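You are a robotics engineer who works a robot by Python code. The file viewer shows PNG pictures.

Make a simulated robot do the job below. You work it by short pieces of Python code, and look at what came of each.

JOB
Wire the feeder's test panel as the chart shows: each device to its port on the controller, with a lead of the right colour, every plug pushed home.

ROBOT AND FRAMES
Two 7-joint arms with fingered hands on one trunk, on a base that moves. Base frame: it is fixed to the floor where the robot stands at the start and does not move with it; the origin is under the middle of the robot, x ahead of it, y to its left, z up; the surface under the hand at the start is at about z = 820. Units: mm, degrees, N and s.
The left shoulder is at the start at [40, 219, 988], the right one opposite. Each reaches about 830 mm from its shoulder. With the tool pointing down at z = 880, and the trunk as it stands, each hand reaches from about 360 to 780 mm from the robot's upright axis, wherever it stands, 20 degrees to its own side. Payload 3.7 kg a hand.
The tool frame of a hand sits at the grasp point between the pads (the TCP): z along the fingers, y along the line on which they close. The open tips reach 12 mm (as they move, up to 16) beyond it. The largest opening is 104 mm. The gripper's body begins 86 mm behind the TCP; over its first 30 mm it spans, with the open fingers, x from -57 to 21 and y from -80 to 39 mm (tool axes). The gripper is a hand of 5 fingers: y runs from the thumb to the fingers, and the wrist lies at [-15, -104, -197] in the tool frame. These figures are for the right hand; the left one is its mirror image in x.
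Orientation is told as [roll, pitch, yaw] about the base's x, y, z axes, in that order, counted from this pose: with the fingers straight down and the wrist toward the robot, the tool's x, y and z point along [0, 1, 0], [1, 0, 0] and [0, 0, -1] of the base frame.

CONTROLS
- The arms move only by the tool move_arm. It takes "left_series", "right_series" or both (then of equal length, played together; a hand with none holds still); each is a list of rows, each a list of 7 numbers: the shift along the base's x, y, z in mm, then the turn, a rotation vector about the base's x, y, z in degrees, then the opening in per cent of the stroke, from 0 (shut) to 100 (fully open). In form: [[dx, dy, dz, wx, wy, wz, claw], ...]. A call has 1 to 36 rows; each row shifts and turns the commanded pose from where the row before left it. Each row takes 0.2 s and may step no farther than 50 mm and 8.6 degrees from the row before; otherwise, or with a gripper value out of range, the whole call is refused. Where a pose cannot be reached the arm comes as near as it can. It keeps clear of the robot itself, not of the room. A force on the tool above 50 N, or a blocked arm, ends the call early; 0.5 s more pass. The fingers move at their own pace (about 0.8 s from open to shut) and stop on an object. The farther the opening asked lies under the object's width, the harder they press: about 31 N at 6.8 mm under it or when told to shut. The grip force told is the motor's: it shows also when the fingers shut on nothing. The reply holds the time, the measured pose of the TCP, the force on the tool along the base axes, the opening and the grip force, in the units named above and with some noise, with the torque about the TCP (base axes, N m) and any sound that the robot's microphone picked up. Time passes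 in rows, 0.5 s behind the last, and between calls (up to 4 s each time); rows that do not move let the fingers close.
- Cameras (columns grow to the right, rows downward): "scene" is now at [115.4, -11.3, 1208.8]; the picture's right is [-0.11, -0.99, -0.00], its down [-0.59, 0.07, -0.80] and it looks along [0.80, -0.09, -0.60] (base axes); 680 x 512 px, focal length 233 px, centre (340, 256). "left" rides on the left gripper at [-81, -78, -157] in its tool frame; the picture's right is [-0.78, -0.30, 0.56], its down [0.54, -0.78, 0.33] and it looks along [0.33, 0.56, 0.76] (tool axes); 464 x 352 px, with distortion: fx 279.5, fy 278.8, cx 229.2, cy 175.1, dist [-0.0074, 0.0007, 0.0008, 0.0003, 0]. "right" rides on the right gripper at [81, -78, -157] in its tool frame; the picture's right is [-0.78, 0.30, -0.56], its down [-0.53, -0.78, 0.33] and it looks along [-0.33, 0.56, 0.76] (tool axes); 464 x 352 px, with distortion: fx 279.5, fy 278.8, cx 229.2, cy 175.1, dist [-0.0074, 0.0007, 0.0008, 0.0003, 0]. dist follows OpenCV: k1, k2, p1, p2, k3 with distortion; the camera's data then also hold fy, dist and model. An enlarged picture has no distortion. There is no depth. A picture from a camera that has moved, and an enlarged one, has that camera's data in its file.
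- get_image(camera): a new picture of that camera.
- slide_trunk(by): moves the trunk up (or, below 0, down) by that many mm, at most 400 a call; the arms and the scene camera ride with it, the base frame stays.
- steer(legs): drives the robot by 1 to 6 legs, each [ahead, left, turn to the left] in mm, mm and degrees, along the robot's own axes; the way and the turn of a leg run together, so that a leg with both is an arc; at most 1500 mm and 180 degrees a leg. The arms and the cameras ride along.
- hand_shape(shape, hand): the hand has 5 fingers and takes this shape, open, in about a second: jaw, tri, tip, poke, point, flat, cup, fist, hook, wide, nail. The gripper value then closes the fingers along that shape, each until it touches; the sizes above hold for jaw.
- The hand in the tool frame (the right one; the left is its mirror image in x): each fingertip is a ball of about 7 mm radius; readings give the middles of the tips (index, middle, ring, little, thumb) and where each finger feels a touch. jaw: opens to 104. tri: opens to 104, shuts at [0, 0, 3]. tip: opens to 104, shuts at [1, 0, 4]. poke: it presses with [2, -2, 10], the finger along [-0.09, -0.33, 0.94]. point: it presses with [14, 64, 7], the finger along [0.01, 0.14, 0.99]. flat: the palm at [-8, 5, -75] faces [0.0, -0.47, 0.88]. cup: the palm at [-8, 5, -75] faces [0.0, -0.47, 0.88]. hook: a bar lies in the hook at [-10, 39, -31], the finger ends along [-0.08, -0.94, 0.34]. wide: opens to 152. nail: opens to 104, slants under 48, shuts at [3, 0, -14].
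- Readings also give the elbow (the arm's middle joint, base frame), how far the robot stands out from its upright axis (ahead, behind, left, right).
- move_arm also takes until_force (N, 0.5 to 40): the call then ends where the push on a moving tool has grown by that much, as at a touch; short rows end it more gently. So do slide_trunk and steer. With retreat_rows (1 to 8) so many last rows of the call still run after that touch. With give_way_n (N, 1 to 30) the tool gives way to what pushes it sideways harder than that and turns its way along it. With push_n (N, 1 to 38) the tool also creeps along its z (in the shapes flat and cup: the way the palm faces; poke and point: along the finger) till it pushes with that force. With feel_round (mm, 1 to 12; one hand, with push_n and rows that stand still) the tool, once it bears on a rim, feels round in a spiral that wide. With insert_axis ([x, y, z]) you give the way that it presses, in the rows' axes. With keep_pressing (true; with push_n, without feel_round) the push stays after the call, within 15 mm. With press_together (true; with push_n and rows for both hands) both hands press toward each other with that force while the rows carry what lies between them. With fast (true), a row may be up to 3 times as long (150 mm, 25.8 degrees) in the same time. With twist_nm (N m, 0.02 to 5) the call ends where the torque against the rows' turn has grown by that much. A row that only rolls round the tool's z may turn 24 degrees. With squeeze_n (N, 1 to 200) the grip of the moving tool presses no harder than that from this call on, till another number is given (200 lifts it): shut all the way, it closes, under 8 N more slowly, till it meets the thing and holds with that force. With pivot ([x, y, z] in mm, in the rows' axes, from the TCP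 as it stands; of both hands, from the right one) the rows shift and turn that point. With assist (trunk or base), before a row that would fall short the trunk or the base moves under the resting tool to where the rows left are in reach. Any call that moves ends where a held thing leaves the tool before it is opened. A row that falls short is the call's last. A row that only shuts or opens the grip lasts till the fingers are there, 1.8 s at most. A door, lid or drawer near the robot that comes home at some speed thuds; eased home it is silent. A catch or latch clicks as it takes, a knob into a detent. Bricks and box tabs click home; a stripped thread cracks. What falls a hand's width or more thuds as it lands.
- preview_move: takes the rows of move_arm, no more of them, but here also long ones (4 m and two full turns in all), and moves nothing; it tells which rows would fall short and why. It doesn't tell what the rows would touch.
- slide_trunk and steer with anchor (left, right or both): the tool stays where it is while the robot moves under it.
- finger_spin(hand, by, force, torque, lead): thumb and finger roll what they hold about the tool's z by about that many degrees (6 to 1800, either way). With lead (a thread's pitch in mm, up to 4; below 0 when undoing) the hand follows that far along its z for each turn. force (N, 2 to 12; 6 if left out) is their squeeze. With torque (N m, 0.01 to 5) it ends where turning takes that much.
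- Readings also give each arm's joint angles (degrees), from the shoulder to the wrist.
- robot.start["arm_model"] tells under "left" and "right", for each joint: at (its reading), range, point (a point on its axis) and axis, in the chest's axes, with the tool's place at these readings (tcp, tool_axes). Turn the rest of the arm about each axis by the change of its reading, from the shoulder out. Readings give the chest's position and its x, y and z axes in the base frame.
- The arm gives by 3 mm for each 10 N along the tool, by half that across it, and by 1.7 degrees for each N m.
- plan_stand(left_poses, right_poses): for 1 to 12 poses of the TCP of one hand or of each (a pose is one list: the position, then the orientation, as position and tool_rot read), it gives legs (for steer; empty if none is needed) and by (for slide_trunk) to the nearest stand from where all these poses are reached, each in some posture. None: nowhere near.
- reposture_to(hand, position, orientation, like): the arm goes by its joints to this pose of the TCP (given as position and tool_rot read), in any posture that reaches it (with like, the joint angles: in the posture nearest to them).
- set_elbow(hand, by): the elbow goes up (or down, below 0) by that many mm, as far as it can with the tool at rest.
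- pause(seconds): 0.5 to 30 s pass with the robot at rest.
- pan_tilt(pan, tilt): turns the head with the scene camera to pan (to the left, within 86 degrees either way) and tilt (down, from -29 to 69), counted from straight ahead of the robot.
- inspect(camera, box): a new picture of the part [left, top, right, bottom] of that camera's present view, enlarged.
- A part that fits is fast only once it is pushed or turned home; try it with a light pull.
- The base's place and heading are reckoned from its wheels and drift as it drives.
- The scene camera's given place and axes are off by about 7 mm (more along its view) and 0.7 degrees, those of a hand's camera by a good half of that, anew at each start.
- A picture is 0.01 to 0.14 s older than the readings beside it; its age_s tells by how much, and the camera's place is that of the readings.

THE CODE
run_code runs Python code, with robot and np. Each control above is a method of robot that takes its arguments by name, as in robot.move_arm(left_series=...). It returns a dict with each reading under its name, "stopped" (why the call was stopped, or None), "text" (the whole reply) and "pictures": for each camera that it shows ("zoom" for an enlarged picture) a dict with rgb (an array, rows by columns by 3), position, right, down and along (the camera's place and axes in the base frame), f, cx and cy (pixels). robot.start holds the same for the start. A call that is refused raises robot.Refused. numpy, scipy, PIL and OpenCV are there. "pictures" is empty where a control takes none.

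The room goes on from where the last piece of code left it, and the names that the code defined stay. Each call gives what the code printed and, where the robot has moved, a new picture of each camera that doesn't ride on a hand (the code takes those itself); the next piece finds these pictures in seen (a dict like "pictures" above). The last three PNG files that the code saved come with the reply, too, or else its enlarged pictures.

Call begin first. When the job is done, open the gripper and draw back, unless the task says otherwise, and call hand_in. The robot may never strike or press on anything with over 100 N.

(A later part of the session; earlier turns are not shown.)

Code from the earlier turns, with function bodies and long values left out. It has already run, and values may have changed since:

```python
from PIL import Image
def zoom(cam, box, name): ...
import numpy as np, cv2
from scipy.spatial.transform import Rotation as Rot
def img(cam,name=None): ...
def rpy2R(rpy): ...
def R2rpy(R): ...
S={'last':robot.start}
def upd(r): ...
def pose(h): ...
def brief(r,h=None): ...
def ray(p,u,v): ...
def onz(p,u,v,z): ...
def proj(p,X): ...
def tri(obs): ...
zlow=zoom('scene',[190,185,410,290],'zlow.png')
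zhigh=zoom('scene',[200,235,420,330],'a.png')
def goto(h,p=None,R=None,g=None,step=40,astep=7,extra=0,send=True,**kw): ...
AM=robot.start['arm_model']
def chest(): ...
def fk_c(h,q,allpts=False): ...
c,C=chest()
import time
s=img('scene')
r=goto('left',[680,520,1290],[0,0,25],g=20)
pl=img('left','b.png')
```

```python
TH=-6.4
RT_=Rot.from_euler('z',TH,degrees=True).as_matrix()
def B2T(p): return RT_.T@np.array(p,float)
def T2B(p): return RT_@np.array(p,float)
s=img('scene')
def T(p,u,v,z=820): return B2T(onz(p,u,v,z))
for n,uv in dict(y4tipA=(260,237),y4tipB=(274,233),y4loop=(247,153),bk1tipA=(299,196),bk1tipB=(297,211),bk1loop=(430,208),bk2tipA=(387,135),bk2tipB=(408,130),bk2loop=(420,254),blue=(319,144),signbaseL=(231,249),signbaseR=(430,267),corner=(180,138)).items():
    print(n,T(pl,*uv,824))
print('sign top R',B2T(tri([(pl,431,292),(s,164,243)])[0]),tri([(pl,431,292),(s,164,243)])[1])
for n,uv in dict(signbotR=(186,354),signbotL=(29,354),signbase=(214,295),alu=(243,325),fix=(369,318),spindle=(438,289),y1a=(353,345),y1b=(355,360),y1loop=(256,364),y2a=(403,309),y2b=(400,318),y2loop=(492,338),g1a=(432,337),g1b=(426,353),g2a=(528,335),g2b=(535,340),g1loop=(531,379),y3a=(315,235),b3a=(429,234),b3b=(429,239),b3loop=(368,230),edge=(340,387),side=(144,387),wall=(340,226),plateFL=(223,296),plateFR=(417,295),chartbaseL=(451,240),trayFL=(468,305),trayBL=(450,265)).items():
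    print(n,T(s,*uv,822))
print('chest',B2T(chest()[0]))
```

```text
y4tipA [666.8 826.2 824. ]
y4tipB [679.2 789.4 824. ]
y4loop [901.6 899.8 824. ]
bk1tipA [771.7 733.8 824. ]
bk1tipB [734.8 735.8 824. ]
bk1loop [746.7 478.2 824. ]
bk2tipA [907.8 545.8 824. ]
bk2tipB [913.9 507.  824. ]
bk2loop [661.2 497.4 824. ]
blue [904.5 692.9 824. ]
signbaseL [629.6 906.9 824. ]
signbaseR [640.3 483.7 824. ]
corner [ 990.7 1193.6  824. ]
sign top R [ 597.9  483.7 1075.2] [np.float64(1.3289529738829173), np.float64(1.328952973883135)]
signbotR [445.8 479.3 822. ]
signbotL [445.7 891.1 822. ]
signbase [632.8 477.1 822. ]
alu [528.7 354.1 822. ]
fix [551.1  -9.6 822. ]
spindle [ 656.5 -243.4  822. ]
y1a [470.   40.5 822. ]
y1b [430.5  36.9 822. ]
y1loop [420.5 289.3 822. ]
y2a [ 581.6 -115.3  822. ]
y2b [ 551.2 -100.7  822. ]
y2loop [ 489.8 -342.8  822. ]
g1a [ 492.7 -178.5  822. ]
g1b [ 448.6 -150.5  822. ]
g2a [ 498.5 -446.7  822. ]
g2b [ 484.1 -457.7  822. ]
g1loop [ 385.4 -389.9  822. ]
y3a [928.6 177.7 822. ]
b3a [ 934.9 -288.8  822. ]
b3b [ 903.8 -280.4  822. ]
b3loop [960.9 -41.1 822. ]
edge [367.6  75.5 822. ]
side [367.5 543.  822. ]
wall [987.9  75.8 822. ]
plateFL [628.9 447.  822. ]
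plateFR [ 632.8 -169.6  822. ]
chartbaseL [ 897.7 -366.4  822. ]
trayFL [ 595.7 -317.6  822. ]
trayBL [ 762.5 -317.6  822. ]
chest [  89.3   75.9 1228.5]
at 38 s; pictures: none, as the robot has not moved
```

```python
# fast FK / IK in chest frame
def _rotm(a,t):
    x,y,z=a; c=np.cos(t); s=np.sin(t); C=1-c
    return np.array([[c+x*x*C,x*y*C-z*s,x*z*C+y*s],[y*x*C+z*s,c+y*y*C,y*z*C-x*s],[z*x*C-y*s,z*y*C+x*s,c+z*z*C]])
MOD={}
for h in ['left','right']:
    m=AM[h]; ax=np.array(m['axis']); ax/=np.linalg.norm(ax,axis=1)[:,None]
    U_,_,V_=np.linalg.svd(np.array(m['tool_axes']).T)
    MOD[h]=dict(ax=ax,pt=np.array(m['point']),at=np.array(m['at']),rng=np.array(m['range']),tcp=np.array(m['tcp']),R=U_@V_)
def fkj(h,q):
    m=MOD[h]; Rr=np.eye(3); t=np.zeros(3); pts=np.zeros((7,3)); axs=np.zeros((7,3)); dq=np.radians(np.array(q)-m['at'])
    for i in range(7):
        p=m['pt'][i]; pts[i]=Rr@p+t; axs[i]=Rr@m['ax'][i]
        Ri=_rotm(m['ax'][i],dq[i]); t=Rr@(p-Ri@p)+t; Rr=Rr@Ri
    return Rr@m['tcp']+t, Rr@m['R'], pts, axs
def ik_c(h,P,R,q0,iters=60,margin=3,center=0.0):
    m=MOD[h]; q=np.array(q0,float); lo=m['rng'][:,0]+margin; hi=m['rng'][:,1]-margin; q=np.clip(q,lo,hi)
    for it in range(iters):
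        p,Rr,pts,axs=fkj(h,q)
        e=np.r_[P-p,200*Rot.from_matrix(R@Rr.T).as_rotvec()]
        if np.linalg.norm(e)<0.2 and (center==0 or it>25): break
        J=np.vstack([np.cross(axs,p-pts).T,200*axs.T])
        w=np.ones(7)
        for k in range(2):
            Jw=J*w; Ji=Jw.T@np.linalg.inv(Jw@Jw.T+25*np.eye(6))
            dq=Ji@e
            if center and it<=20:
                x=(q-(lo+hi)/2)/((hi-lo)/2); g=-center*x**5
                dq=dq+(np.eye(7)-Ji@Jw)@(g*w)
            dq=np.degrees(dq*w)
            bad=((q<=lo)&(dq<0))|((q>=hi)&(dq>0))
            if not bad.any(): break
            w[bad]=0
        mx=np.abs(dq).max()
        if mx>20: dq*=20/mx
        q=np.clip(q+dq,lo,hi)
    p,Rr,pts,axs=fkj(h,q)
    err=np.linalg.norm(np.r_[P-p,200*Rot.from_matrix(R@Rr.T).as_rotvec()])
    return q,err
def ik(h,P,R,q0=None,ch=None,**kw):
    c,C=ch or chest()
    if q0 is None: q0=S['last'][h+'_joint angles']
    return ik_c(h,C.T@(np.array(P)-c),C.T@R,q0,**kw)
def jmargin(h,q):
    r=MOD[h]['rng']; return float(np.min(np.minimum(q-r[:,0],r[:,1]-q)))
CAM={'left':dict(p=np.array([-81,-78,-157.]),R=np.array([[-0.78,-0.30,0.56],[0.54,-0.78,0.33],[0.33,0.56,0.76]]).T),
     'right':dict(p=np.array([81,-78,-157.]),R=np.array([[-0.78,0.30,-0.56],[-0.53,-0.78,0.33],[-0.33,0.56,0.76]]).T)}
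for h in ['left','right']:
    r=robot.get_image(camera=h); p=r['pictures'][h]
    if 'left_position' in r: upd(r)
    P,R=pose(h)
    CAM[h]['p']=R.T@(p['position']-P); CAM[h]['R']=R.T@np.array([p['right'],p['down'],p['along']]).T
    with np.printoptions(precision=3): print(CAM[h])
print(r.keys())
def lookpose(h,cpos,target,roll):
    z=np.array(target,float)-cpos; z/=np.linalg.norm(z)
    x=np.cross(z,[0,0,1.]); 
    if np.linalg.norm(x)<1e-3: x=np.array([0,-1.,0])
    x/=np.linalg.norm(x); y=np.cross(z,x)
    Rc=np.array([x,y,z]).T@Rot.from_euler('z',roll,degrees=True).as_matrix()
    R=Rc@CAM[h]['R'].T; U_,_,V_=np.linalg.svd(R); R=U_@V_
    return np.array(cpos)-R@CAM[h]['p'],R
for roll in range(-180,180,30):
    P,R=lookpose('right',T2B([330,-520,1250]),T2B([100,75,650]),roll)
    q,e=ik('right',P,R,center=0.3); 
    print(roll,B2T(P),R2rpy(R),q,round(e,1),round(np.degrees(Rot.from_matrix(R@pose('right')[1].T).magnitude())))
```

```text
{'p': array([ -80.078,  -76.925, -158.65 ]), 'R': array([[-0.775,  0.534,  0.337],
       [-0.294, -0.777,  0.556],
       [ 0.56 ,  0.332,  0.759]])}
{'p': array([  81.361,  -77.875, -157.8  ]), 'R': array([[-0.774, -0.537, -0.335],
       [ 0.298, -0.776,  0.556],
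       [-0.558,  0.33 ,  0.761]])}
dict_keys(['stopped', 'text', 'taken', 'pictures'])
-180 [ 272.9 -367.2 1145.2] [ -30.    71.1 -142.3] [ 70.6 126.6 -70.1 105.4 -41.2  99.3 -85.4] 0.0 107
-150 [ 290.6 -364.5 1141.1] [ -37.2   49.6 -169.4] [ 68.1 123.6 -61.5 110.3 -46.3 101.9 -48.4] 0.0 124
-120 [ 305.5 -368.8 1131.2] [-31.1  28.4 173.7] [ 57.7 117.4 -50.9 110.4 -48.2 106.  -14.2] 0.0 144
-90 [ 313.5 -378.9 1118.1] [-19.8   9.4 156.6] [ 167.    97.1 -144.   115.3  -58.3  112.    48.9] 107.7 166
-60 [ 312.5 -392.1 1105.3] [ -3.7  -5.2 136.4] [ 167.   129.8 -110.1  132.2  -16.3  112.  -169. ] 372.3 173
-30 [ 302.8 -404.9 1096.4] [ 17.1 -12.6 112.4] [ 167.   128.3 -144.   115.7  -20.9  112.  -169. ] 313.6 151
0 [ 287.  -413.8 1093.6] [ 39.2 -10.6  87.1] [ 167.   118.4 -133.2  108.6  -30.8  112.  -169. ] 236.8 131
30 [ 269.3 -416.5 1097.7] [58.2  0.  64.5] [ 150.5  115.9 -126.9  101.4  -38.4  112.  -169. ] 173.7 112
60 [ 254.4 -412.2 1107.7] [72.4 16.6 45.7] [ 124.5  113.1 -112.8   94.   -39.1  112.  -169. ] 104.0 98
90 [ 246.4 -402.1 1120.8] [81.8 36.7 29.2] [  92.8  111.4  -96.    86.3  -34.9  112.  -169. ] 31.6 89
120 [ 247.4 -388.9 1133.5] [84.6 58.4 10.6] [  79.7  115.9  -86.7   87.5  -33.8  109.5 -149.9] 0.0 87
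150 [ 257.1 -376.1 1142.5] [ 57.5  78.2 -35.9] [  74.9  123.2  -78.8   97.1  -36.8  102.7 -119.1] 0.0 94
at 38 s; pictures: none, as the robot has not moved
```

```python
P,R=lookpose('right',T2B([300,-540,1200]),T2B([100,75,700]),160)
rows=goto('right',P,R,g=14,send=False)
pv=robot.preview_move(right_series=rows); print(pv['text'])
r=goto('right',P,R,g=14); brief(r,'right'); print(r['right_joint angles'])
pr=img('right'); Image.fromarray(pr['rgb'][::-1,::-1]).resize((928,704),Image.BICUBIC).save('a.png')
```

```text
right hand would fall short: row 3, 4, 5, 6, 7, 8, 9, 10, 11, 12, 13, 14, 15 (row 3: joint 1, 6 at its end (1 is at the shoulder); short by 12.0 mm and 4.0 degrees; another posture of the arm reaches the last pose; with assist the robot looks for a place from which the rows are in reach)
right fingertips at the last pose, as now bent (base frame): [[201.0, -403.0, 1097.0], [183.0, -399.0, 1097.0], [155.0, -451.0, 1122.0], [142.0, -456.0, 1123.0], [192.0, -400.0, 1126.0]]
right p [354.9, -515.7, 1272.9] rot [7.5, 12.9, -44.1] F [0.2, 0.6, 0.2] T [-0.03, 0.01, 0.0] w 14.4 gf 0.1
[162.7, 87.2, -113.9, 89.6, -98.5, 115.4, -143.4]
at 39 s; pictures: scene, a.png
```

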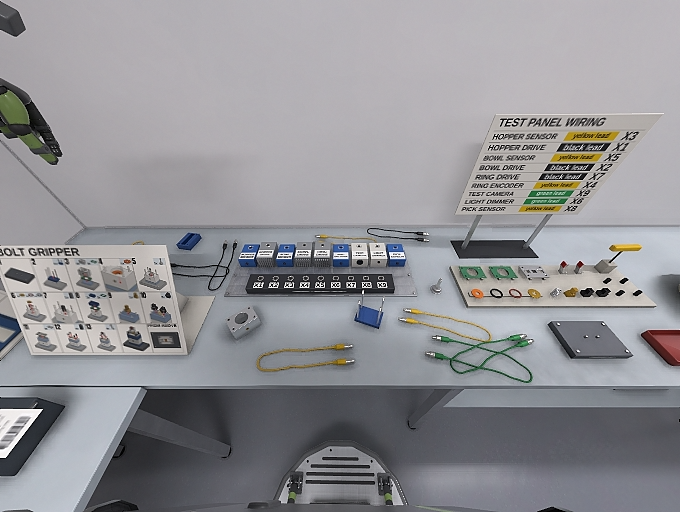

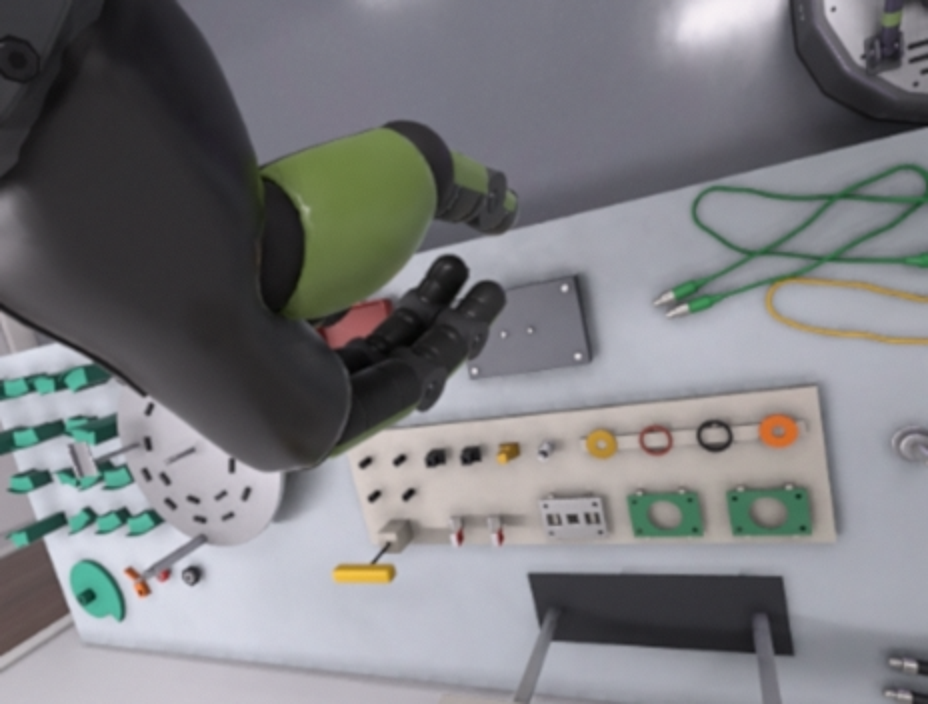

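```python
q,e=ik('right',P,R,q0=[72,124,-75,100,-38,101,-105],center=0.3); print(q,e)
def repost(h,P,R,like=None):
    kw={} if like is None else dict(like=[float(x) for x in like])
    return upd(robot.reposture_to(hand=h,position=[float(x) for x in P],orientation=[float(x) for x in R2rpy(R)],**kw))
r=repost('right',P,R,q); brief(r,'right'); print(r['right_joint angles'])
pr=img('right'); Image.fromarray(pr['rgb'][::-1,::-1]).resize((928,704),Image.BICUBIC).save('a.png')
```

```text
[  60.5  127.5  -84.7   98.6  -30.7   93.3 -122. ] 1.4018468808858355e-13
right p [192.7, -405.3, 1115.0] rot [10.5, 86.0, -92.2] F [-0.5, -0.6, 0.0] T [0.02, 0.01, 0.0] w 14.4 gf 0.0
[60.4, 127.9, -83.9, 98.3, -30.5, 94.2, -121.6]
at 44 s; pictures: scene, a.png
```

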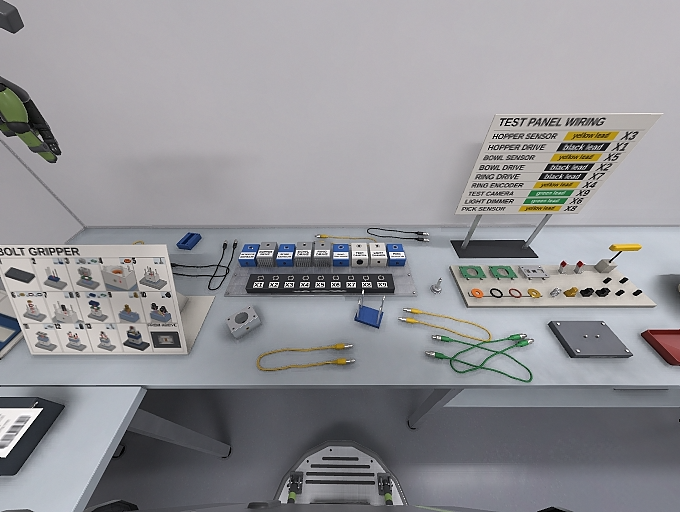

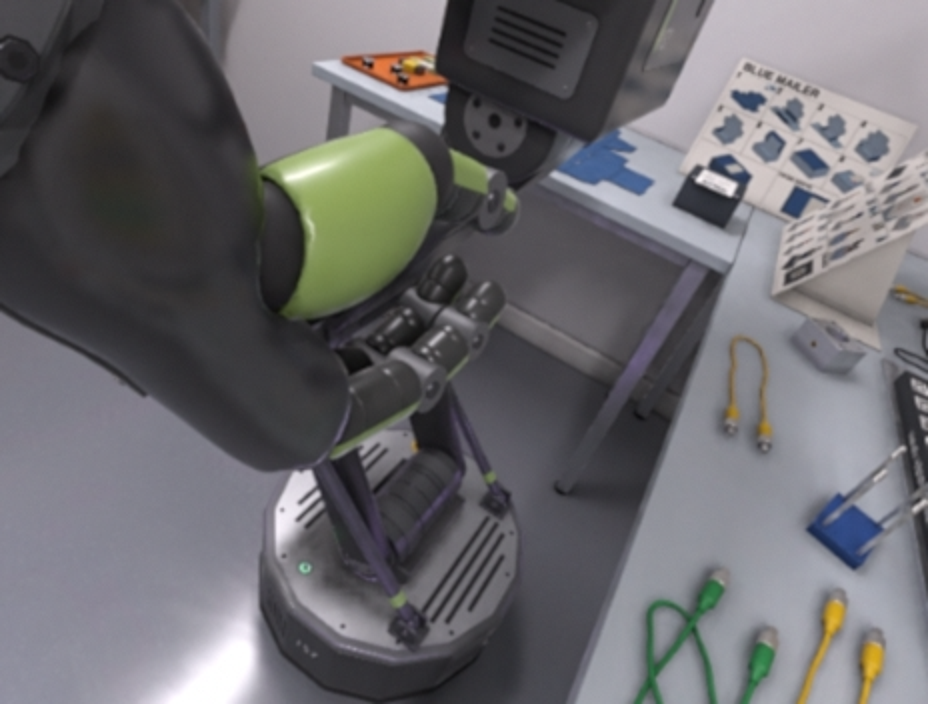

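```python
def un(u,v): return (463.5-u/2,351.5-v/2)
for n,uv in dict(sideleg=(563,490),mainleg=(640,416),basefront=(520,540)).items():
    print(n,T(pr,*un(*uv),0 if n!='basefront' else 250))
print('legtop',T(pr,*un(700,268),780), 'corner',T(pr,*un(728,262),820))
print(T(s,225,457,0),T(s,412,428,0),T(s,116,455,0))
r=robot.inspect(camera='right',box=[60,150,260,351]); z=r['pictures']['zoom']; Image.fromarray(z['rgb'][::-1,::-1]).save('a.png')
# chest bottom front corner
print([T(pr,*un(590,140),zz) for zz in (900,950,1000,1050)])
print([T(pr,*un(668,100),zz) for zz in (900,950,1000,1050)])
```

```text
sideleg [329.5 625.4   0. ]
mainleg [ 430.5 1129.8    0. ]
basefront [299.4 199.2 250. ]
legtop [325.7 578.2 780. ] corner [362.8 563.  820. ]
[299.1 613.8   0. ] [ 409.9 -284.8    0. ] [ 306.  1128.7    0. ]
[array([ 12.2, 620.3, 900. ]), array([ 59.6, 429.8, 950. ]), array([ 106.9,  239.2, 1000. ]), array([ 154.3,   48.7, 1050. ])]
[array([   2. , 1382.7,  900. ]), array([  51.1, 1066.8,  950. ]), array([ 100.1,  751. , 1000. ]), array([ 149.2,  435.2, 1050. ])]
at 44 s; pictures: a.png
```

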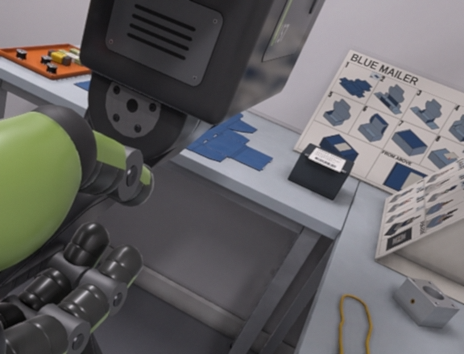

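```python
ZV=np.array([0,0,1.])
def hdir(a): return np.array([np.cos(np.radians(a)),np.sin(np.radians(a)),0])
def graspR(h,d,e,phi):
    # d plug direction (toward tip), e unit perp to d (finger direction); tip toward camera/index side
    d=np.array(d,float); d/=np.linalg.norm(d); e=np.array(e,float); e=e-d*(e@d); e/=np.linalg.norm(e)
    c,s_=np.cos(np.radians(phi)),np.sin(np.radians(phi))
    z=c*d+s_*e; x=(s_*d-c*e)*(1 if h=='right' else -1); y=np.cross(z,x)
    return np.array([x,y,z]).T
def insR(h,az,phi=45): return graspR(h,-ZV,hdir(az),phi)     # T frame
def pickR(h,az,phi=45): return graspR(h,hdir(az),-ZV,phi)    # T frame
def chT(u,v,z,hd=0): return np.array([u,v,z],float),Rot.from_euler('z',hd,degrees=True).as_matrix()
SEED={'right':[[60,50,-47,87,70,-60,0],[60,50,-47,87,-110,60,-120],[60,50,-47,87,-110,60,120],[60,50,-47,87,0,-60,90],[60,50,-47,87,0,60,-60],[60,50,-47,87,70,60,0]],}
SEED['left']=SEED['right']
def best(h,P,R,ch):
    out=[]
    for q0 in SEED[h]:
        q,e=ik(h,P,R,q0,ch,center=0.3)
        if e<1: out.append((jmargin(h,q),q))
    out.sort(key=lambda t:-t[0]); return out
DEV=[np.array([829,405-66.7*i,860.]) for i in range(9)]; PORT=[np.array([689,338-50.*i,848]) for i in range(9)]
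t=time.time()
for st in [(170,180,1200),(230,180,1200),(230,180,1100)]:
    ch=chT(*st); print('stand',st)
    for nm,P in [('d1',DEV[0]),('d5',DEV[4]),('d9',DEV[8]),('p1',PORT[0]),('p9',PORT[8])]:
        for az in (0,30):
            o=best('right',P+[0,0,50],insR('right',az),ch)
            print(nm,az,[np.round(q).astype(int).tolist() for m,q in o[:2]])
print(time.time()-t)
```

```text
stand (170, 180, 1200)
d1 0 []
d1 30 []
d5 0 [[60, 24, -65, 72, 67, -37, -67], [59, 23, -63, 72, -113, 38, 112]]
d5 30 [[76, 19, -91, 45, -39, 50, 43], [78, 19, -95, 45, -35, 49, 42]]
d9 0 [[53, 44, -47, 60, -76, 51, 65], [72, 50, -86, 60, -43, 38, 54]]
d9 30 []
p1 0 [[68, 6, -92, 87, 25, -44, -3], [57, 5, -78, 87, 23, -49, -18]]
p1 30 [[59, 9, -74, 78, -104, 39, 99], [59, 9, -74, 78, 76, -39, -81]]
p9 0 [[36, 64, -51, 105, 87, -31, -83], [34, 63, -48, 105, -94, 33, 96]]
p9 30 [[64, 61, -81, 83, -43, 52, 38], [63, 61, -80, 83, -44, 52, 39]]
stand (230, 180, 1200)
d1 0 [[72, -12, -91, 51, 45, -31, -23], [67, -12, -81, 51, 40, -35, -30]]
d1 30 [[76, -13, -96, 34, -50, 34, 63], [79, -13, -104, 34, -38, 32, 60]]
d5 0 [[68, 34, -84, 90, 55, -29, -39], [55, 31, -66, 90, 54, -39, -51]]
d5 30 [[68, 31, -78, 70, -62, 45, 61], [77, 31, -96, 70, -44, 38, 53]]
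d9 0 [[39, 51, -35, 80, 97, -50, -106], [44, 55, -45, 80, -77, 45, 73]]
d9 30 [[71, 47, -82, 47, -37, 72, 27], [70, 47, -80, 47, -39, 73, 27]]
p1 0 [[63, 7, -90, 99, 17, -54, 1], [53, 7, -80, 99, 16, -57, -11]]
p1 30 [[57, 13, -77, 93, 62, -40, -64], [51, 12, -70, 93, -121, 45, 112]]
p9 0 [[32, 74, -54, 117, 80, -23, -74], [69, 76, -98, 117, 80, -12, -68]]
p9 30 [[53, 70, -73, 98, -47, 48, 42], [58, 71, -78, 98, -45, 47, 40]]
stand (230, 180, 1100)
d1 0 [[84, -10, -89, 59, 54, -39, -23], [78, -10, -80, 59, 49, -44, -28]]
d1 30 [[92, -10, -106, 44, -38, 33, 73], [79, -10, -74, 44, -81, 45, 84]]
d5 0 [[65, 32, -63, 96, 60, -50, -47], [83, 36, -88, 96, 66, -35, -37]]
d5 30 [[86, 34, -91, 77, -51, 44, 67], [67, 30, -59, 77, -78, 60, 77]]
d9 0 [[82, 65, -87, 85, -58, 39, 77], [54, 59, -46, 85, -79, 53, 84]]
d9 30 [[82, 52, -83, 55, -39, 76, 38], [80, 52, -80, 55, -41, 76, 39]]
p1 0 [[77, 7, -88, 105, 31, -61, 3], [69, 6, -80, 105, 29, -65, -6]]
p1 30 [[67, 14, -73, 99, 66, -48, -56], [62, 12, -67, 99, -116, 53, 121]]
p9 0 [[40, 79, -46, 124, 87, -35, -68], [90, 81, -101, 124, 91, -25, -68]]
p9 30 [[65, 75, -70, 104, -49, 55, 56], [69, 75, -75, 104, -47, 54, 54]]
3.848400592803955
at 44 s; pictures: none, as the robot has not moved
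```

```python
s0=robot.start['pictures']['scene']
for a,b in zip([(474,44),(650,44),(443,173),(574,173)],[(495,112),(665,111),(456,213),(593,212)]):
    X,e=tri([(s0,*a),(s,*b)]); print('chart',B2T(X),np.array(e))
zc=zoom('scene',[340,280,400,335],'a.png')
print({k:v for k,v in zc.items() if k!='rgb'})
for a in [(434,278),(454,253),(511,293),(528,268)]:
    print([T(zlow,*a,zz) for zz in (890,905)])
for a,b in zip([(436,278),(454,253),(511,293),(528,268)],[(412,353),(425,325),(472,372),(484,343)]):
    X,e=tri([(zlow,*a),(zhigh,*b)]); print('post',B2T(X),np.array(e))
```

```text
chart [ 858.6 -311.9 1278.6] [2.8 2.8]
chart [ 861.  -732.1 1279.4] [0.7 0.7]
chart [ 858.  -319.   978.6] [1.4 1.4]
chart [ 840.5 -733.2  990.9] [17. 17.]
{'position': array([ 201.6,   53.2, 1442.8]), 'right': array([-0.1, -1. , -0. ]), 'down': array([-0.7,  0.1, -0.7]), 'along': array([ 0.7, -0.1, -0.7]), 'f': 2172.7, 'cx': 60.7, 'cy': -223.4, 'age_s': 0.108}
[array([587.5,  25.1, 890. ]), array([565.2,  23.9, 905. ])]
[array([624.5,   9.8, 890. ]), array([600.5,   9.3, 905. ])]
[array([566.9, -34.5, 890. ]), array([545.6, -32.9, 905. ])]
[array([601.8, -50. , 890. ]), array([578.8, -47.6, 905. ])]
post [556.1  21.4 911.1] [0.7 0.7]
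post [589.7   9.  911.7] [0.1 0.1]
post [531.8 -33.  914.6] [1.2 1.2]
post [566.4 -46.7 913.1] [0.4 0.4]
at 44 s; pictures: a.png
```

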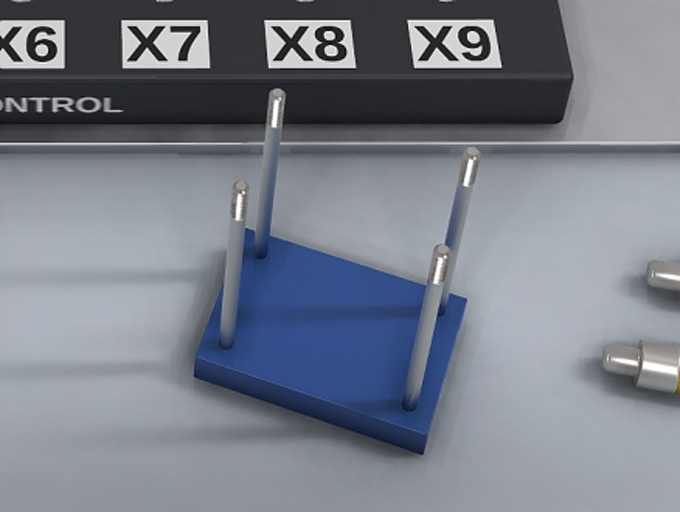

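```python
HS=np.array([[0,20,3,7],[0,-20,3,7],[3,30,-20,9],[6,38,-45,10],[8,25,-75,13],[0,-27,-20,10],[0,-38,-50,14],[0,-38,-85,18],
 [-12,25,-38,10],[-28,20,-42,10],[-43,15,-52,10],[-37,-8,-60,8],[-17,0,-85,28],[-42,5,-85,16],[-17,-30,-115,38],[-15,-60,-140,36],[-15,-104,-197,56],
 [86,-86,-168,28],[45,-92,-178,15]],float)
HN=['tipI','tipT','i1','i2','i3','t1','t2','t3','c1','c2','c3','c4','palm','edge','palm2','neck','wrist','cam','camarm']
def box(lo,hi): lo=np.array(lo,float); hi=np.array(hi,float); return ((lo+hi)/2,(hi-lo)/2,np.eye(3))
sa=np.degrees(np.arctan2(598-446,1078-820))
OBS={'table':box([367,-1500,780],[990,1194,820]),'side':box([-800,543,780],[367,1194,820]),'wall':box([988,-2000,0],[1100,2000,2500]),'lwall':box([-2000,1190,0],[2000,1300,2500]),
 'sign':(np.array([522,688,949.]),np.array([6,212,152.]),Rot.from_euler('y',sa,degrees=True).as_matrix()),
 'signleg':box([500,520,820],[635,860,930]),
 'chart':box([845,-740,975],[875,-308,1285]),'chartleg':box([820,-640,820],[900,-360,980]),
 'ctrl':box([645,-100,820],[715,375,852]),'dev':box([770,-160,820],[850,436,872]),
 'posts':box([520,-58,820],[600,32,923]),'alu':box([490,305,820],[580,395,858]),'spindle':box([640,-260,820],[672,-226,872]),
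 'tray':box([595,-830,820],[765,-317,850]),'blue':box([870,660,820],[945,725,842]),'base2':box([450,-720,820],[560,-560,850]),'printer':box([200,640,820],[330,800,880])}
def sdbox(pts,b):
    c,hf,Rb=b; q=np.abs((pts-c)@Rb)-hf
    return np.linalg.norm(np.maximum(q,0),axis=1)+np.minimum(q.max(1),0)
def chestT():
    c,C=chest(); return B2T(c),RT_.T@C
def spheres(h,q,ch):
    c,C=ch; P,R,pts,_=fkj(h,q); P=c+C@P; R=C@R; pts=c+pts@C.T
    hs=HS[:,:3]*([1,1,1] if h=='right' else [-1,1,1])
    X=[P+hs@R.T]; r=[HS[:,3]]; names=list(HN)
    W=P+R@(np.array([-15,-104,-197.])*([1,1,1] if h=='right' else [-1,1,1]))
    for a,b,rad,nm,n in [(pts[3],W,52,'fore',8),(pts[1],pts[3],60,'upper',7)]:
        X.append(a+np.linspace(0,1,n)[:,None]*(b-a)); r.append(np.full(n,rad)); names+=[nm]*n
    return np.vstack(X),np.concatenate(r),names
def clear(h,q,ch=None,ignore=()):
    X,r,names=spheres(h,q,ch or chestT()); best=(1e9,'','')
    for k,b in OBS.items():
        d=sdbox(X,b)-r
        for i in range(len(d)):
            if (names[i],k) in ignore or names[i] in ignore or k in ignore: d[i]=1e9
        i=np.argmin(d)
        if d[i]<best[0]: best=(round(float(d[i]),1),names[i],k)
    return best
def poseT(h):
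    P,R=pose(h); return B2T(P),RT_.T@R
def qnow(h): return np.array(S['last'][h+'_joint angles'],float)
def ikT(h,P,R,q0=None,ch=None,**kw): return ik(h,P,R,qnow(h) if q0 is None else q0,ch or chestT(),**kw)
def interp(P0,R0_,P1,R1,step=40,astep=7):
    rv=Rot.from_matrix(R1@R0_.T).as_rotvec(); n=int(max(1,np.ceil(np.linalg.norm(P1-P0)/step),np.ceil(np.degrees(np.linalg.norm(rv))/astep)))
    return [(P0+(P1-P0)*k/n,Rot.from_rotvec(rv*k/n).as_matrix()@R0_) for k in range(1,n+1)]
def torows(P0,R0_,poses,g):
    rows=[]
    for P,R in poses:
        rows.append([*map(float,RT_@(P-P0)),*map(float,RT_@Rot.from_matrix(R@R0_.T).as_rotvec(degrees=True)),float(g)]); P0,R0_=P,R
    return rows
def simpath(h,poses,q0=None,ch=None,ignore=()):
    q=qnow(h) if q0 is None else np.array(q0,float); worst=(1e9,); me=0; jm=1e9; dj=0
    for P,R in poses:
        q2,e=ikT(h,P,R,q,ch,margin=1); me=max(me,e); jm=min(jm,jmargin(h,q2)); dj=max(dj,np.abs(q2-q).max()); q=q2
        c=clear(h,q,ch,ignore)
        if c[0]<worst[0]: worst=c
    return dict(err=round(me,1),jm=round(jm),dj=round(dj),clear=worst,q=np.round(q))
def mv(h,*wps,g=None,step=40,astep=7,minclear=5,ignore=(),dry=False,extra=0,quiet=False,force=False,**kw):
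    """waypoints (P,R) in T frame; None keeps"""
    P0,Ra=poseT(h); poses=[]; Pc,Rc=P0,Ra
    for P,R in wps:
        P=Pc if P is None else np.array(P,float); R=Rc if R is None else R
        poses+=interp(Pc,Rc,P,R,step,astep); Pc,Rc=P,R
    if g is None: g=S['g'+h]
    rows=torows(P0,Ra,poses,g)+[[0,0,0,0,0,0,float(g)]]*extra
    sim=simpath(h,poses,ignore=ignore)
    if not quiet or dry: print('sim',sim)
    if dry:
        print(robot.preview_move(**{h+'_series':rows[:36]})['text'][:400]); return
    if sim['clear'][0]<minclear: raise RuntimeError('clearance %s'%(sim,))
    for i in range(0,len(rows),36):
        if not force:
            t=robot.preview_move(**{h+'_series':rows[i:i+36]})['text']
            if 'would fall short' in t: raise RuntimeError(t[:400])
        r=upd(robot.move_arm(**{h+'_series':rows[i:i+36]},**kw)); S['g'+h]=g
        if r.get('stopped'): print('STOPPED',r['stopped']); break
    if not quiet: st(h)
    return r
def st(h):
    r=S['last']; P,R=poseT(h)
    print(h,'T',P,'F',RT_.T@np.array(r[h+'_wrist_force']),'w',r[h+'_grip_width'],'gf',r[h+'_gripper_force'],'q',np.round(qnow(h)),'clr',clear(h,qnow(h)))
    for l in r['text'].split('\n'):
        if any(w in l.lower() for w in ['sound','touch','click','feel','felt','short','stopp']): print('  >',l)
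r=upd(robot.hand_shape(shape='tip',hand='right')); S['gright']=100
print(T(s,410,311,828),T(s,407,320,828))
Rp=pickR('right',75)
for m,q in best('right',np.array([560,-135,900.]),Rp,chestT()): print(m,q,clear('right',q))
for m,q in best('right',np.array([560,-135,830.]),Rp,chestT())[:2]: print(m,q,clear('right',q))
```

```text
[ 571. -133.  828.] [ 541.3 -118.   828. ]
32.394128130830026 [ 21.8  64.8 -48.8 111.6  34.1 -24.6  88.3] (62.8, 'tipT', 'posts')
32.39250626940958 [ 11.2  59.1 -33.6 111.6  41.8 -29.6  74.2] (62.8, 'tipT', 'posts')
27.474713724239905 [   8.7   57.   -29.7  111.6 -136.5   31.4 -109.6] (62.8, 'tipT', 'posts')
24.773263942701703 [  12.6   60.2  -35.8  111.6 -139.2   28.7 -103.7] (62.8, 'tipT', 'posts')
8.409730831533949 [  89.2   64.5 -132.4  111.6  155.6   21.3  -10.2] (62.8, 'tipT', 'posts')
42.88796833232561 [ 19.   58.6 -52.6 101.1  25.6 -16.7  90.4] (0.9, 'tipT', 'table')
42.886648256683856 [  8.   52.1 -35.4 101.1  41.4 -22.1  65.9] (0.9, 'tipT', 'table')
at 45 s; pictures: scene
```

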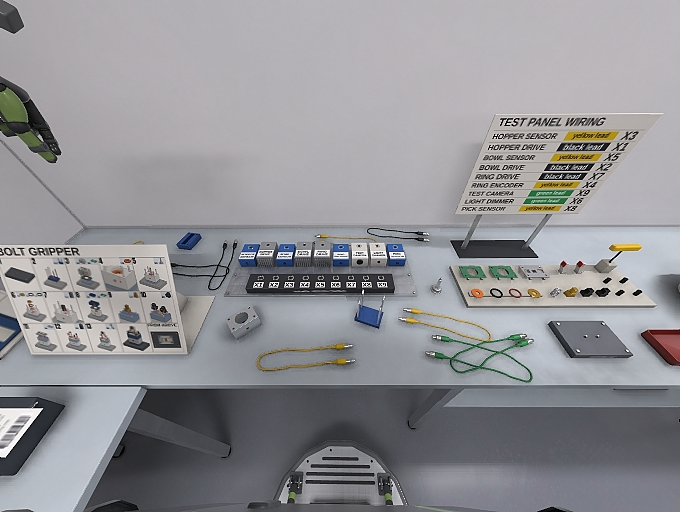

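```python
def repostT(h,P,R,like): 
    r=repost(h,T2B(P),RT_@R,like); st(h); return r
def jpath_clear(h,q1,n=20):
    q0=qnow(h); return min((clear(h,q0+(q1-q0)*t) for t in np.linspace(0,1,n)),key=lambda c:c[0])
P=np.array([520,0,1100.]); Rp=pickR('right',90)
q,e=ikT('right',P,Rp,[30,50,-50,100,34,-30,88],center=0.3); print(q,e,jpath_clear('right',q))
r=repostT('right',P,Rp,q)
r=mv('right',([540,200,960],None),g=25)
pr=img('right','a.png')
```

```text
[ 53.9  55.7 -49.2 130.9  58.6 -58.5  84.9] 2.889454792842985e-13 (166.3, 'tipT', 'posts')
right T [ 520.8   -0.1 1103.5] F [-0.8  0.2  1.1] w 96.6 gf 0.0 q [ 54.  56. -48. 132.  59. -60.  86.] clr (173.1, 'tipI', 'posts')
sim {'err': np.float64(0.0), 'jm': 14, 'dj': 7, 'clear': (85.0, 'c3', 'posts'), 'q': array([ 44.,  18., -67., 108.,  19., -59.,  96.])}
right T [540.3 199.6 959.5] F [-0.1  0.6 -1.2] w 25.4 gf 0.1 q [ 45.  18. -66. 109.  19. -60.  95.] clr (87.9, 'edge', 'posts')
at 53 s; pictures: scene, a.png
```

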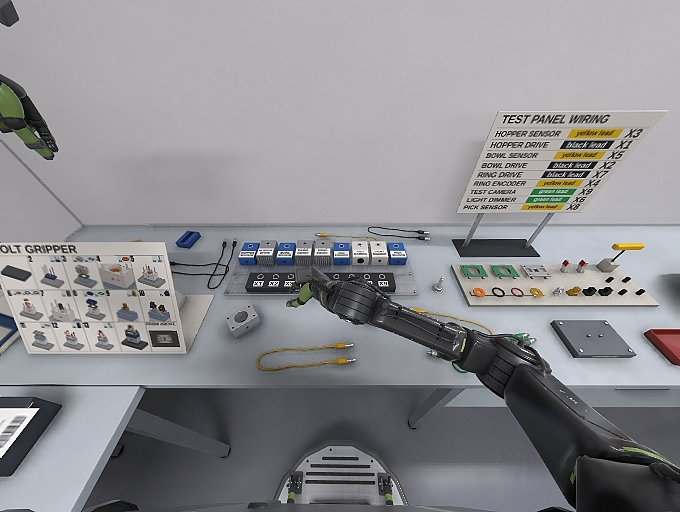

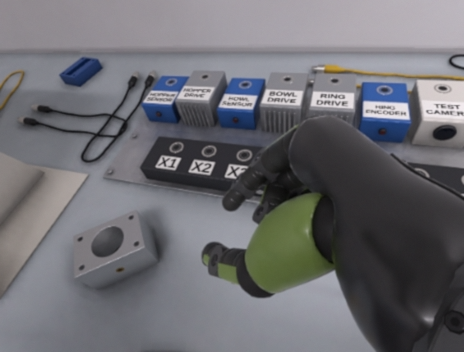

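```python
def rel(h,d,n=1,g=None,**kw):
    if g is None: g=S['g'+h]
    S['g'+h]=g
    row=[*map(float,RT_@np.array(d,float)/n),0,0,0,float(g)]
    return upd(robot.move_arm(**{h+'_series':[row]*n},**kw))
for phi in (55,45):
    mv('right',([540,200,845],pickR('right',90,phi)),g=28,quiet=True)
    r=rel('right',[0,0,-25],n=12,until_force=3); print(phi,r['stopped']); st('right'); 
    print([l for l in r['text'].split('\n') if l.startswith('right')][-8:])
    if phi==45: zoom('scene',[255,280,355,355],'a.png'); img('right','b.png')
    rel('right',[0,0,20])
```

```text
55 stopped in row 9 (right hand): the force on the tool changed by as much as was asked; the commanded pose now lies on the row's line, as far along as the tool got
right T [539.8 201.7 833.3] F [0.4 0.  0.1] w 29.4 gf 0.0 q [ 39.  14. -74.  94.   8. -53.  94.] clr (4.1, 'tipT', 'table')
  > right_touch: [-, -, -, -, [-4.8, -24.9, 12.1]]
  > stopped in row 9 (right hand): the force on the tool changed by as much as was asked; the commanded pose now lies on the row's line, as far along as the tool got
['right_grip_width: 29.4', 'right_gripper_force: 0.0', 'right_shape: tip', 'right_fingertips: [[0.3, 20.8, 3.2], [-8.6, -4.7, -46.3], [-24.8, -6.8, -55.5], [-37.0, -7.7, -60.7], [-0.3, -22.8, 3.1]]', 'right_touch: [-, -, -, -, [-4.8, -24.9, 12.1]]', 'right_joint angles: [38.7, 13.9, -73.9, 94.1, 8.5, -53.3, 93.7]', 'right_elbow: [299.8, -235.8, 987.8]', "right joints allow a turn about the tool's z of: [80.0, -350.0]"]
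45 stopped in row 8 (right hand): the force on the tool changed by as much as was asked; the commanded pose now lies on the row's line, as far along as the tool got
right T [539.  200.1 833.1] F [-0.5  0.   2. ] w 29.7 gf 0.1 q [ 34.  16. -70.  93.   8. -41.  95.] clr (3.0, 'tipT', 'table')
  > right_touch: [-, -, -, -, [-5.6, -23.9, 13.0]]
  > stopped in row 8 (right hand): the force on the tool changed by as much as was asked; the commanded pose now lies on the row's line, as far along as the tool got
['right_grip_width: 29.7', 'right_gripper_force: 0.1', 'right_shape: tip', 'right_fingertips: [[0.3, 20.8, 3.2], [-8.6, -4.7, -46.3], [-24.8, -6.8, -55.5], [-37.0, -7.7, -60.7], [0.9, -21.7, 2.8]]', 'right_touch: [-, -, -, -, [-5.6, -23.9, 13.0]]', 'right_joint angles: [33.6, 16.5, -70.0, 93.2, 7.6, -41.0, 95.3]', 'right_elbow: [276.9, -247.8, 975.4]', "right joints allow a turn about the tool's z of: [100.0, -340.0]"]
at 60 s; pictures: scene, a.png, b.png
```

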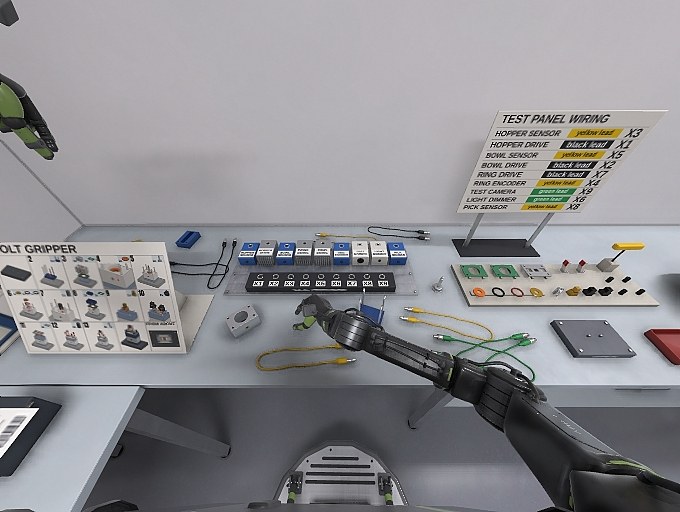

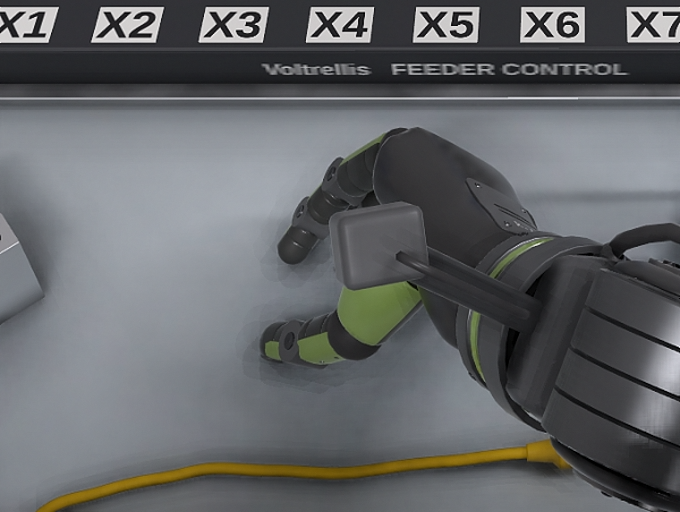

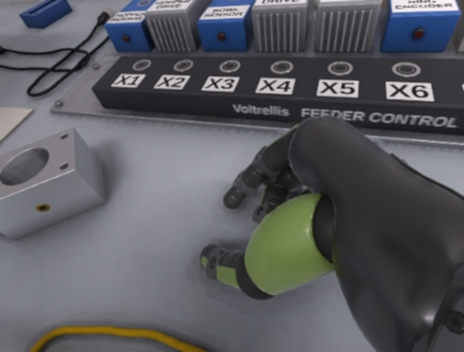

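```python
def touch(h): return S['last'].get(h+'_touch')
def rollR(R,d,a): return Rot.from_rotvec(np.array(d)/np.linalg.norm(d)*np.radians(a)).as_matrix()@R
for phi,ro in ((40,0),(35,0),(45,8)):
    mv('right',([540,215,850],rollR(pickR('right',90,phi),[0,1,0],ro)),g=28,quiet=True,minclear=2)
    r=rel('right',[0,0,-25],n=12,until_force=3); print(phi,ro); print(poseT('right')[0],touch('right'))
    rel('right',[0,0,20])
```

```text
40 0
[539.2 214.4 832.9] [None, None, None, [-49.5, 16.6, -40.4], None]
35 0
[540.5 213.7 837.5] [None, None, None, [-50.4, 16.3, -41.3], None]
45 8
[541.9 216.3 833.6] [[-4.8, 22.0, 11.4], None, None, None, None]
at 73 s; pictures: scene
```

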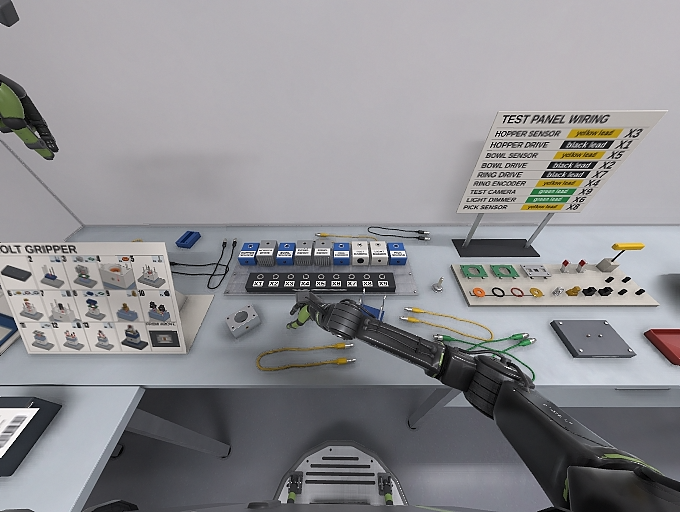

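```python
from PIL import ImageDraw
CORR={'left':np.zeros(6),'right':np.zeros(6),'scene':np.zeros(6)}  # camera-frame: t(mm), r(deg)
def camT(p,cam,corr=None):
    c=CORR[cam] if corr is None else corr
    Rc=RT_.T@np.array([p['right'],p['down'],p['along']]).T; o=B2T(p['position'])
    return o+Rc@c[:3], Rc@Rot.from_rotvec(c[3:],degrees=True).as_matrix()
def projT(p,X,corr=None):
    o,Rc=camT(p,p['cam'],corr); q=(np.asarray(X,float)-o)@Rc
    x=q[...,0]/q[...,2]; y=q[...,1]/q[...,2]
    if p.get('dist') is not None:
        k1,k2,p1,p2,k3=p['dist']; r2=x*x+y*y; k=1+k1*r2+k2*r2*r2
        x,y=x*k+2*p1*x*y+p2*(r2+2*x*x), y*k+p1*(r2+2*y*y)+2*p2*x*y
    return np.stack([p['cx']+p['f']*x,p['cy']+p.get('fy',p['f'])*y],-1)
def rayT(p,u,v):
    o,Rc=camT(p,p['cam']); d=Rc@np.array([(u-p['cx'])/p['f'],(v-p['cy'])/p.get('fy',p['f']),1]); return o,d/np.linalg.norm(d)
def onzT(p,u,v,z):
    o,d=rayT(p,u,v); return o+d*(z-o[2])/d[2]
def shot(cam):
    p=dict(robot.get_image(camera=cam)['pictures'][cam]); p['cam']=cam; return p
def zshot(cam,box):
    p=dict(robot.inspect(camera=cam,box=[int(round(b)) for b in box])['pictures']['zoom']); p['cam']=cam; return p
def zat(cam,X,half,full=None):
    full=full or shot(cam); H,W=full['rgb'].shape[:2]; X=np.atleast_2d(np.array(X,float))
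    o,Rc=camT(full,cam); uv=projT(full,X); dist=np.linalg.norm(X.mean(0)-o); m=half/dist*full['f']
    lo=uv.min(0)-m; hi=uv.max(0)+m; c=(lo+hi)/2; w=max(hi[0]-lo[0],(hi[1]-lo[1])*W/H,W/8); w=min(w,W); hh=w*H/W
    c[0]=np.clip(c[0],w/2,W-w/2); c[1]=np.clip(c[1],hh/2,H-hh/2)
    return zshot(cam,[c[0]-w/2,c[1]-hh/2,c[0]+w/2,c[1]+hh/2])
def ortho(p,c,hu,hv,z,res):
    us=c[0]+hu-np.arange(int(2*hu/res)+1)*res; vs=c[1]+hv-np.arange(int(2*hv/res)+1)*res
    Ug,Vg=np.meshgrid(us,vs,indexing='ij'); uv=projT(p,np.stack([Ug,Vg,np.full_like(Ug,z)],-1)).astype(np.float32)
    return cv2.remap(p['rgb'],uv[...,0],uv[...,1],cv2.INTER_CUBIC),us,vs
def grid(im,us,vs,step=10,marks=()):
    I=Image.fromarray(im).convert('RGB'); D=ImageDraw.Draw(I,'RGBA'); res=us[0]-us[1]
    for u in np.arange(np.ceil(us[-1]/step)*step,us[0],step):
        y=(us[0]-u)/res; D.line([(0,y),(I.width,y)],fill=(255,0,0,50)); D.text((1,y-10),'%d'%u,fill=(255,0,0,255))
    for v in np.arange(np.ceil(vs[-1]/step)*step,vs[0],step):
        x=(vs[0]-v)/res; D.line([(x,0),(x,I.height)],fill=(255,0,0,50)); D.text((x+1,1),'%d'%v,fill=(0,0,255,255))
    for m in marks:
        x=(vs[0]-m[1])/res; y=(us[0]-m[0])/res; D.ellipse([x-2,y-2,x+2,y+2],fill=(255,0,255,255))
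    return I
mv('right',([560,150,930],pickR('right',90)),g=28,quiet=True)
full=shot('right'); z=zat('right',[PORT[1],PORT[2]],25,full)
im,us,vs=ortho(z,(PORT[1]+PORT[2])/2,25,55,852,0.2); grid(im,us,vs).save('a.png'); Image.fromarray(z['rgb']).save('b.png'); print({k:v for k,v in z.items() if k!='rgb'})
```

```text
{'position': array([ 489.9,   39.6, 1101.5]), 'right': array([ 0.2, -1. , -0.2]), 'down': array([-0.8, -0.1, -0.6]), 'along': array([ 0.6,  0.2, -0.8]), 'f': 1791.5, 'cx': 515.7, 'cy': 329.1, 'age_s': 0.106, 'cam': 'right'}
at 75 s; pictures: scene, a.png, b.png
```

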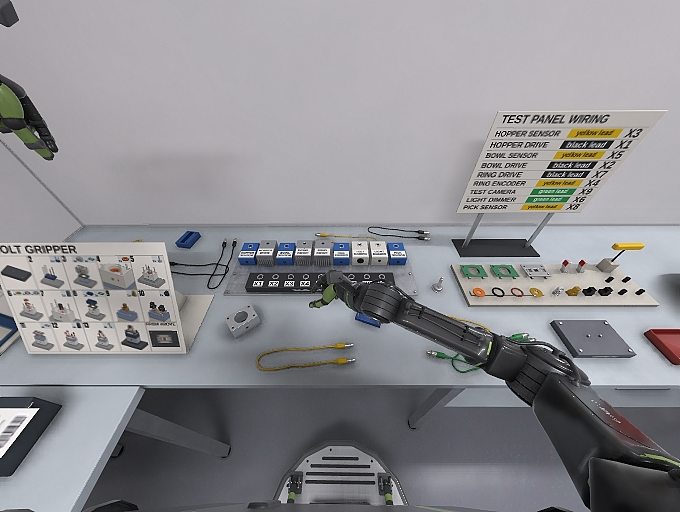

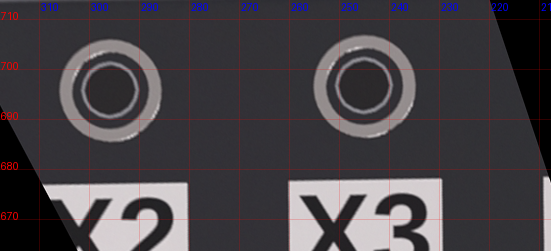

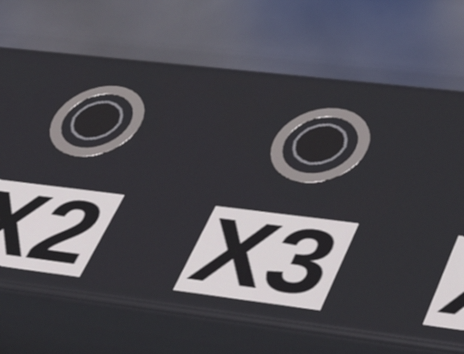

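```python
def findsock(p,X,search=14,res=0.25,radii=(10.1,7.7,5.1)):
    hw=search+12
    im,us,vs=ortho(p,X,hw,hw,X[2],res); g=cv2.GaussianBlur(im.astype(np.float32).mean(2),(0,0),1.0)
    valid=cv2.erode((im.sum(2)>0).astype(np.uint8),np.ones((9,9)))
    gx=cv2.Sobel(g,cv2.CV_32F,1,0)*valid; gy=cv2.Sobel(g,cv2.CV_32F,0,1)*valid; mag=np.hypot(gx,gy)+1e-6; w=mag/(mag+40)
    c2=(gx*gx-gy*gy)/mag**2*w; s2=2*gx*gy/mag**2*w
    n=int(11.5/res); yy,xx=np.mgrid[-n:n+1,-n:n+1]*res; rr=np.hypot(xx,yy); th=np.arctan2(yy,xx)
    k=sum(np.exp(-(rr-r)**2/(2*0.35**2)) for r in radii); k/=k.sum()
    sc=cv2.filter2D(c2,-1,(k*np.cos(2*th)).astype(np.float32))+cv2.filter2D(s2,-1,(k*np.sin(2*th)).astype(np.float32))
    m=int(12/res); sub=sc[m:-m,m:-m]; i,j=np.unravel_index(np.argmax(sub),sub.shape); i+=m; j+=m
    pk=sc[i,j]; wv=np.maximum(sc[i-3:i+4,j-3:j+4]-0.8*pk,0); di=(wv.sum(1)@np.arange(-3,4))/wv.sum(); dj=(wv.sum(0)@np.arange(-3,4))/wv.sum()
    Y=np.array([us[0]-(i+di)*res,vs[0]-(j+dj)*res,X[2]])
    return Y,float(pk),im
PORT=[np.array([696,345-50.*i,852]) for i in range(9)]
DZ=[860,872,860,872,872,860,865,865,860]
DEV=[np.array([836,412-66.7*i,DZ[i]]) for i in range(9)]
SOCK=PORT+DEV
def visible(cam,full,X,m=15):
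    uv=projT(full,X); H,W=full['rgb'].shape[:2]; o,Rc=camT(full,cam)
    if (X-o)@Rc[:,2]<50 or not(m<uv[0]<W-m and m<uv[1]<H-m): return False
    return True
CAL=[]
def collect(cam,idx=range(18),thr=0.3):
    robot.pause(seconds=0.5)
    full=shot(cam); out=[]
    for i in idx:
        X=SOCK[i]
        if not visible(cam,full,X): continue
        z=zat(cam,X,26,full); Y,pk,im=findsock(z,X)
        if pk>thr:
            uv=projT(z,Y); z2={k:v for k,v in z.items() if k!='rgb'}; CAL.append((len(VIEWS),i,z2,uv,pk))
        out.append((i,np.round(Y-X,1)[:2].tolist(),round(pk,2)))
    VIEWS.append(poseT(cam) if cam!='scene' else None); print(out)
VIEWS=[]
t=time.time(); collect('right'); print(time.time()-t)
```

```text
[(0, [-1.0, 1.9], 0.71), (1, [-0.2, 1.2], 0.71), (2, [0.6, 0.3], 0.72), (3, [1.5, -0.6], 0.71), (4, [-14.3, 6.1], 0.07), (5, [-14.2, 2.3], 0.02), (6, [13.2, -14.0], 0.03), (7, [5.0, -5.4], 0.65), (9, [1.8, 7.7], 0.59), (10, [3.7, 6.7], 0.35), (11, [4.5, 4.6], 0.59), (12, [6.6, 2.9], 0.32), (13, [7.9, 0.5], 0.35), (14, [8.6, -2.0], 0.59), (15, [11.8, -4.9], 0.63)]
8.450556755065918
at 75 s; pictures: scene, 119_zoom.png, 120_zoom.png, 121_zoom.png
```

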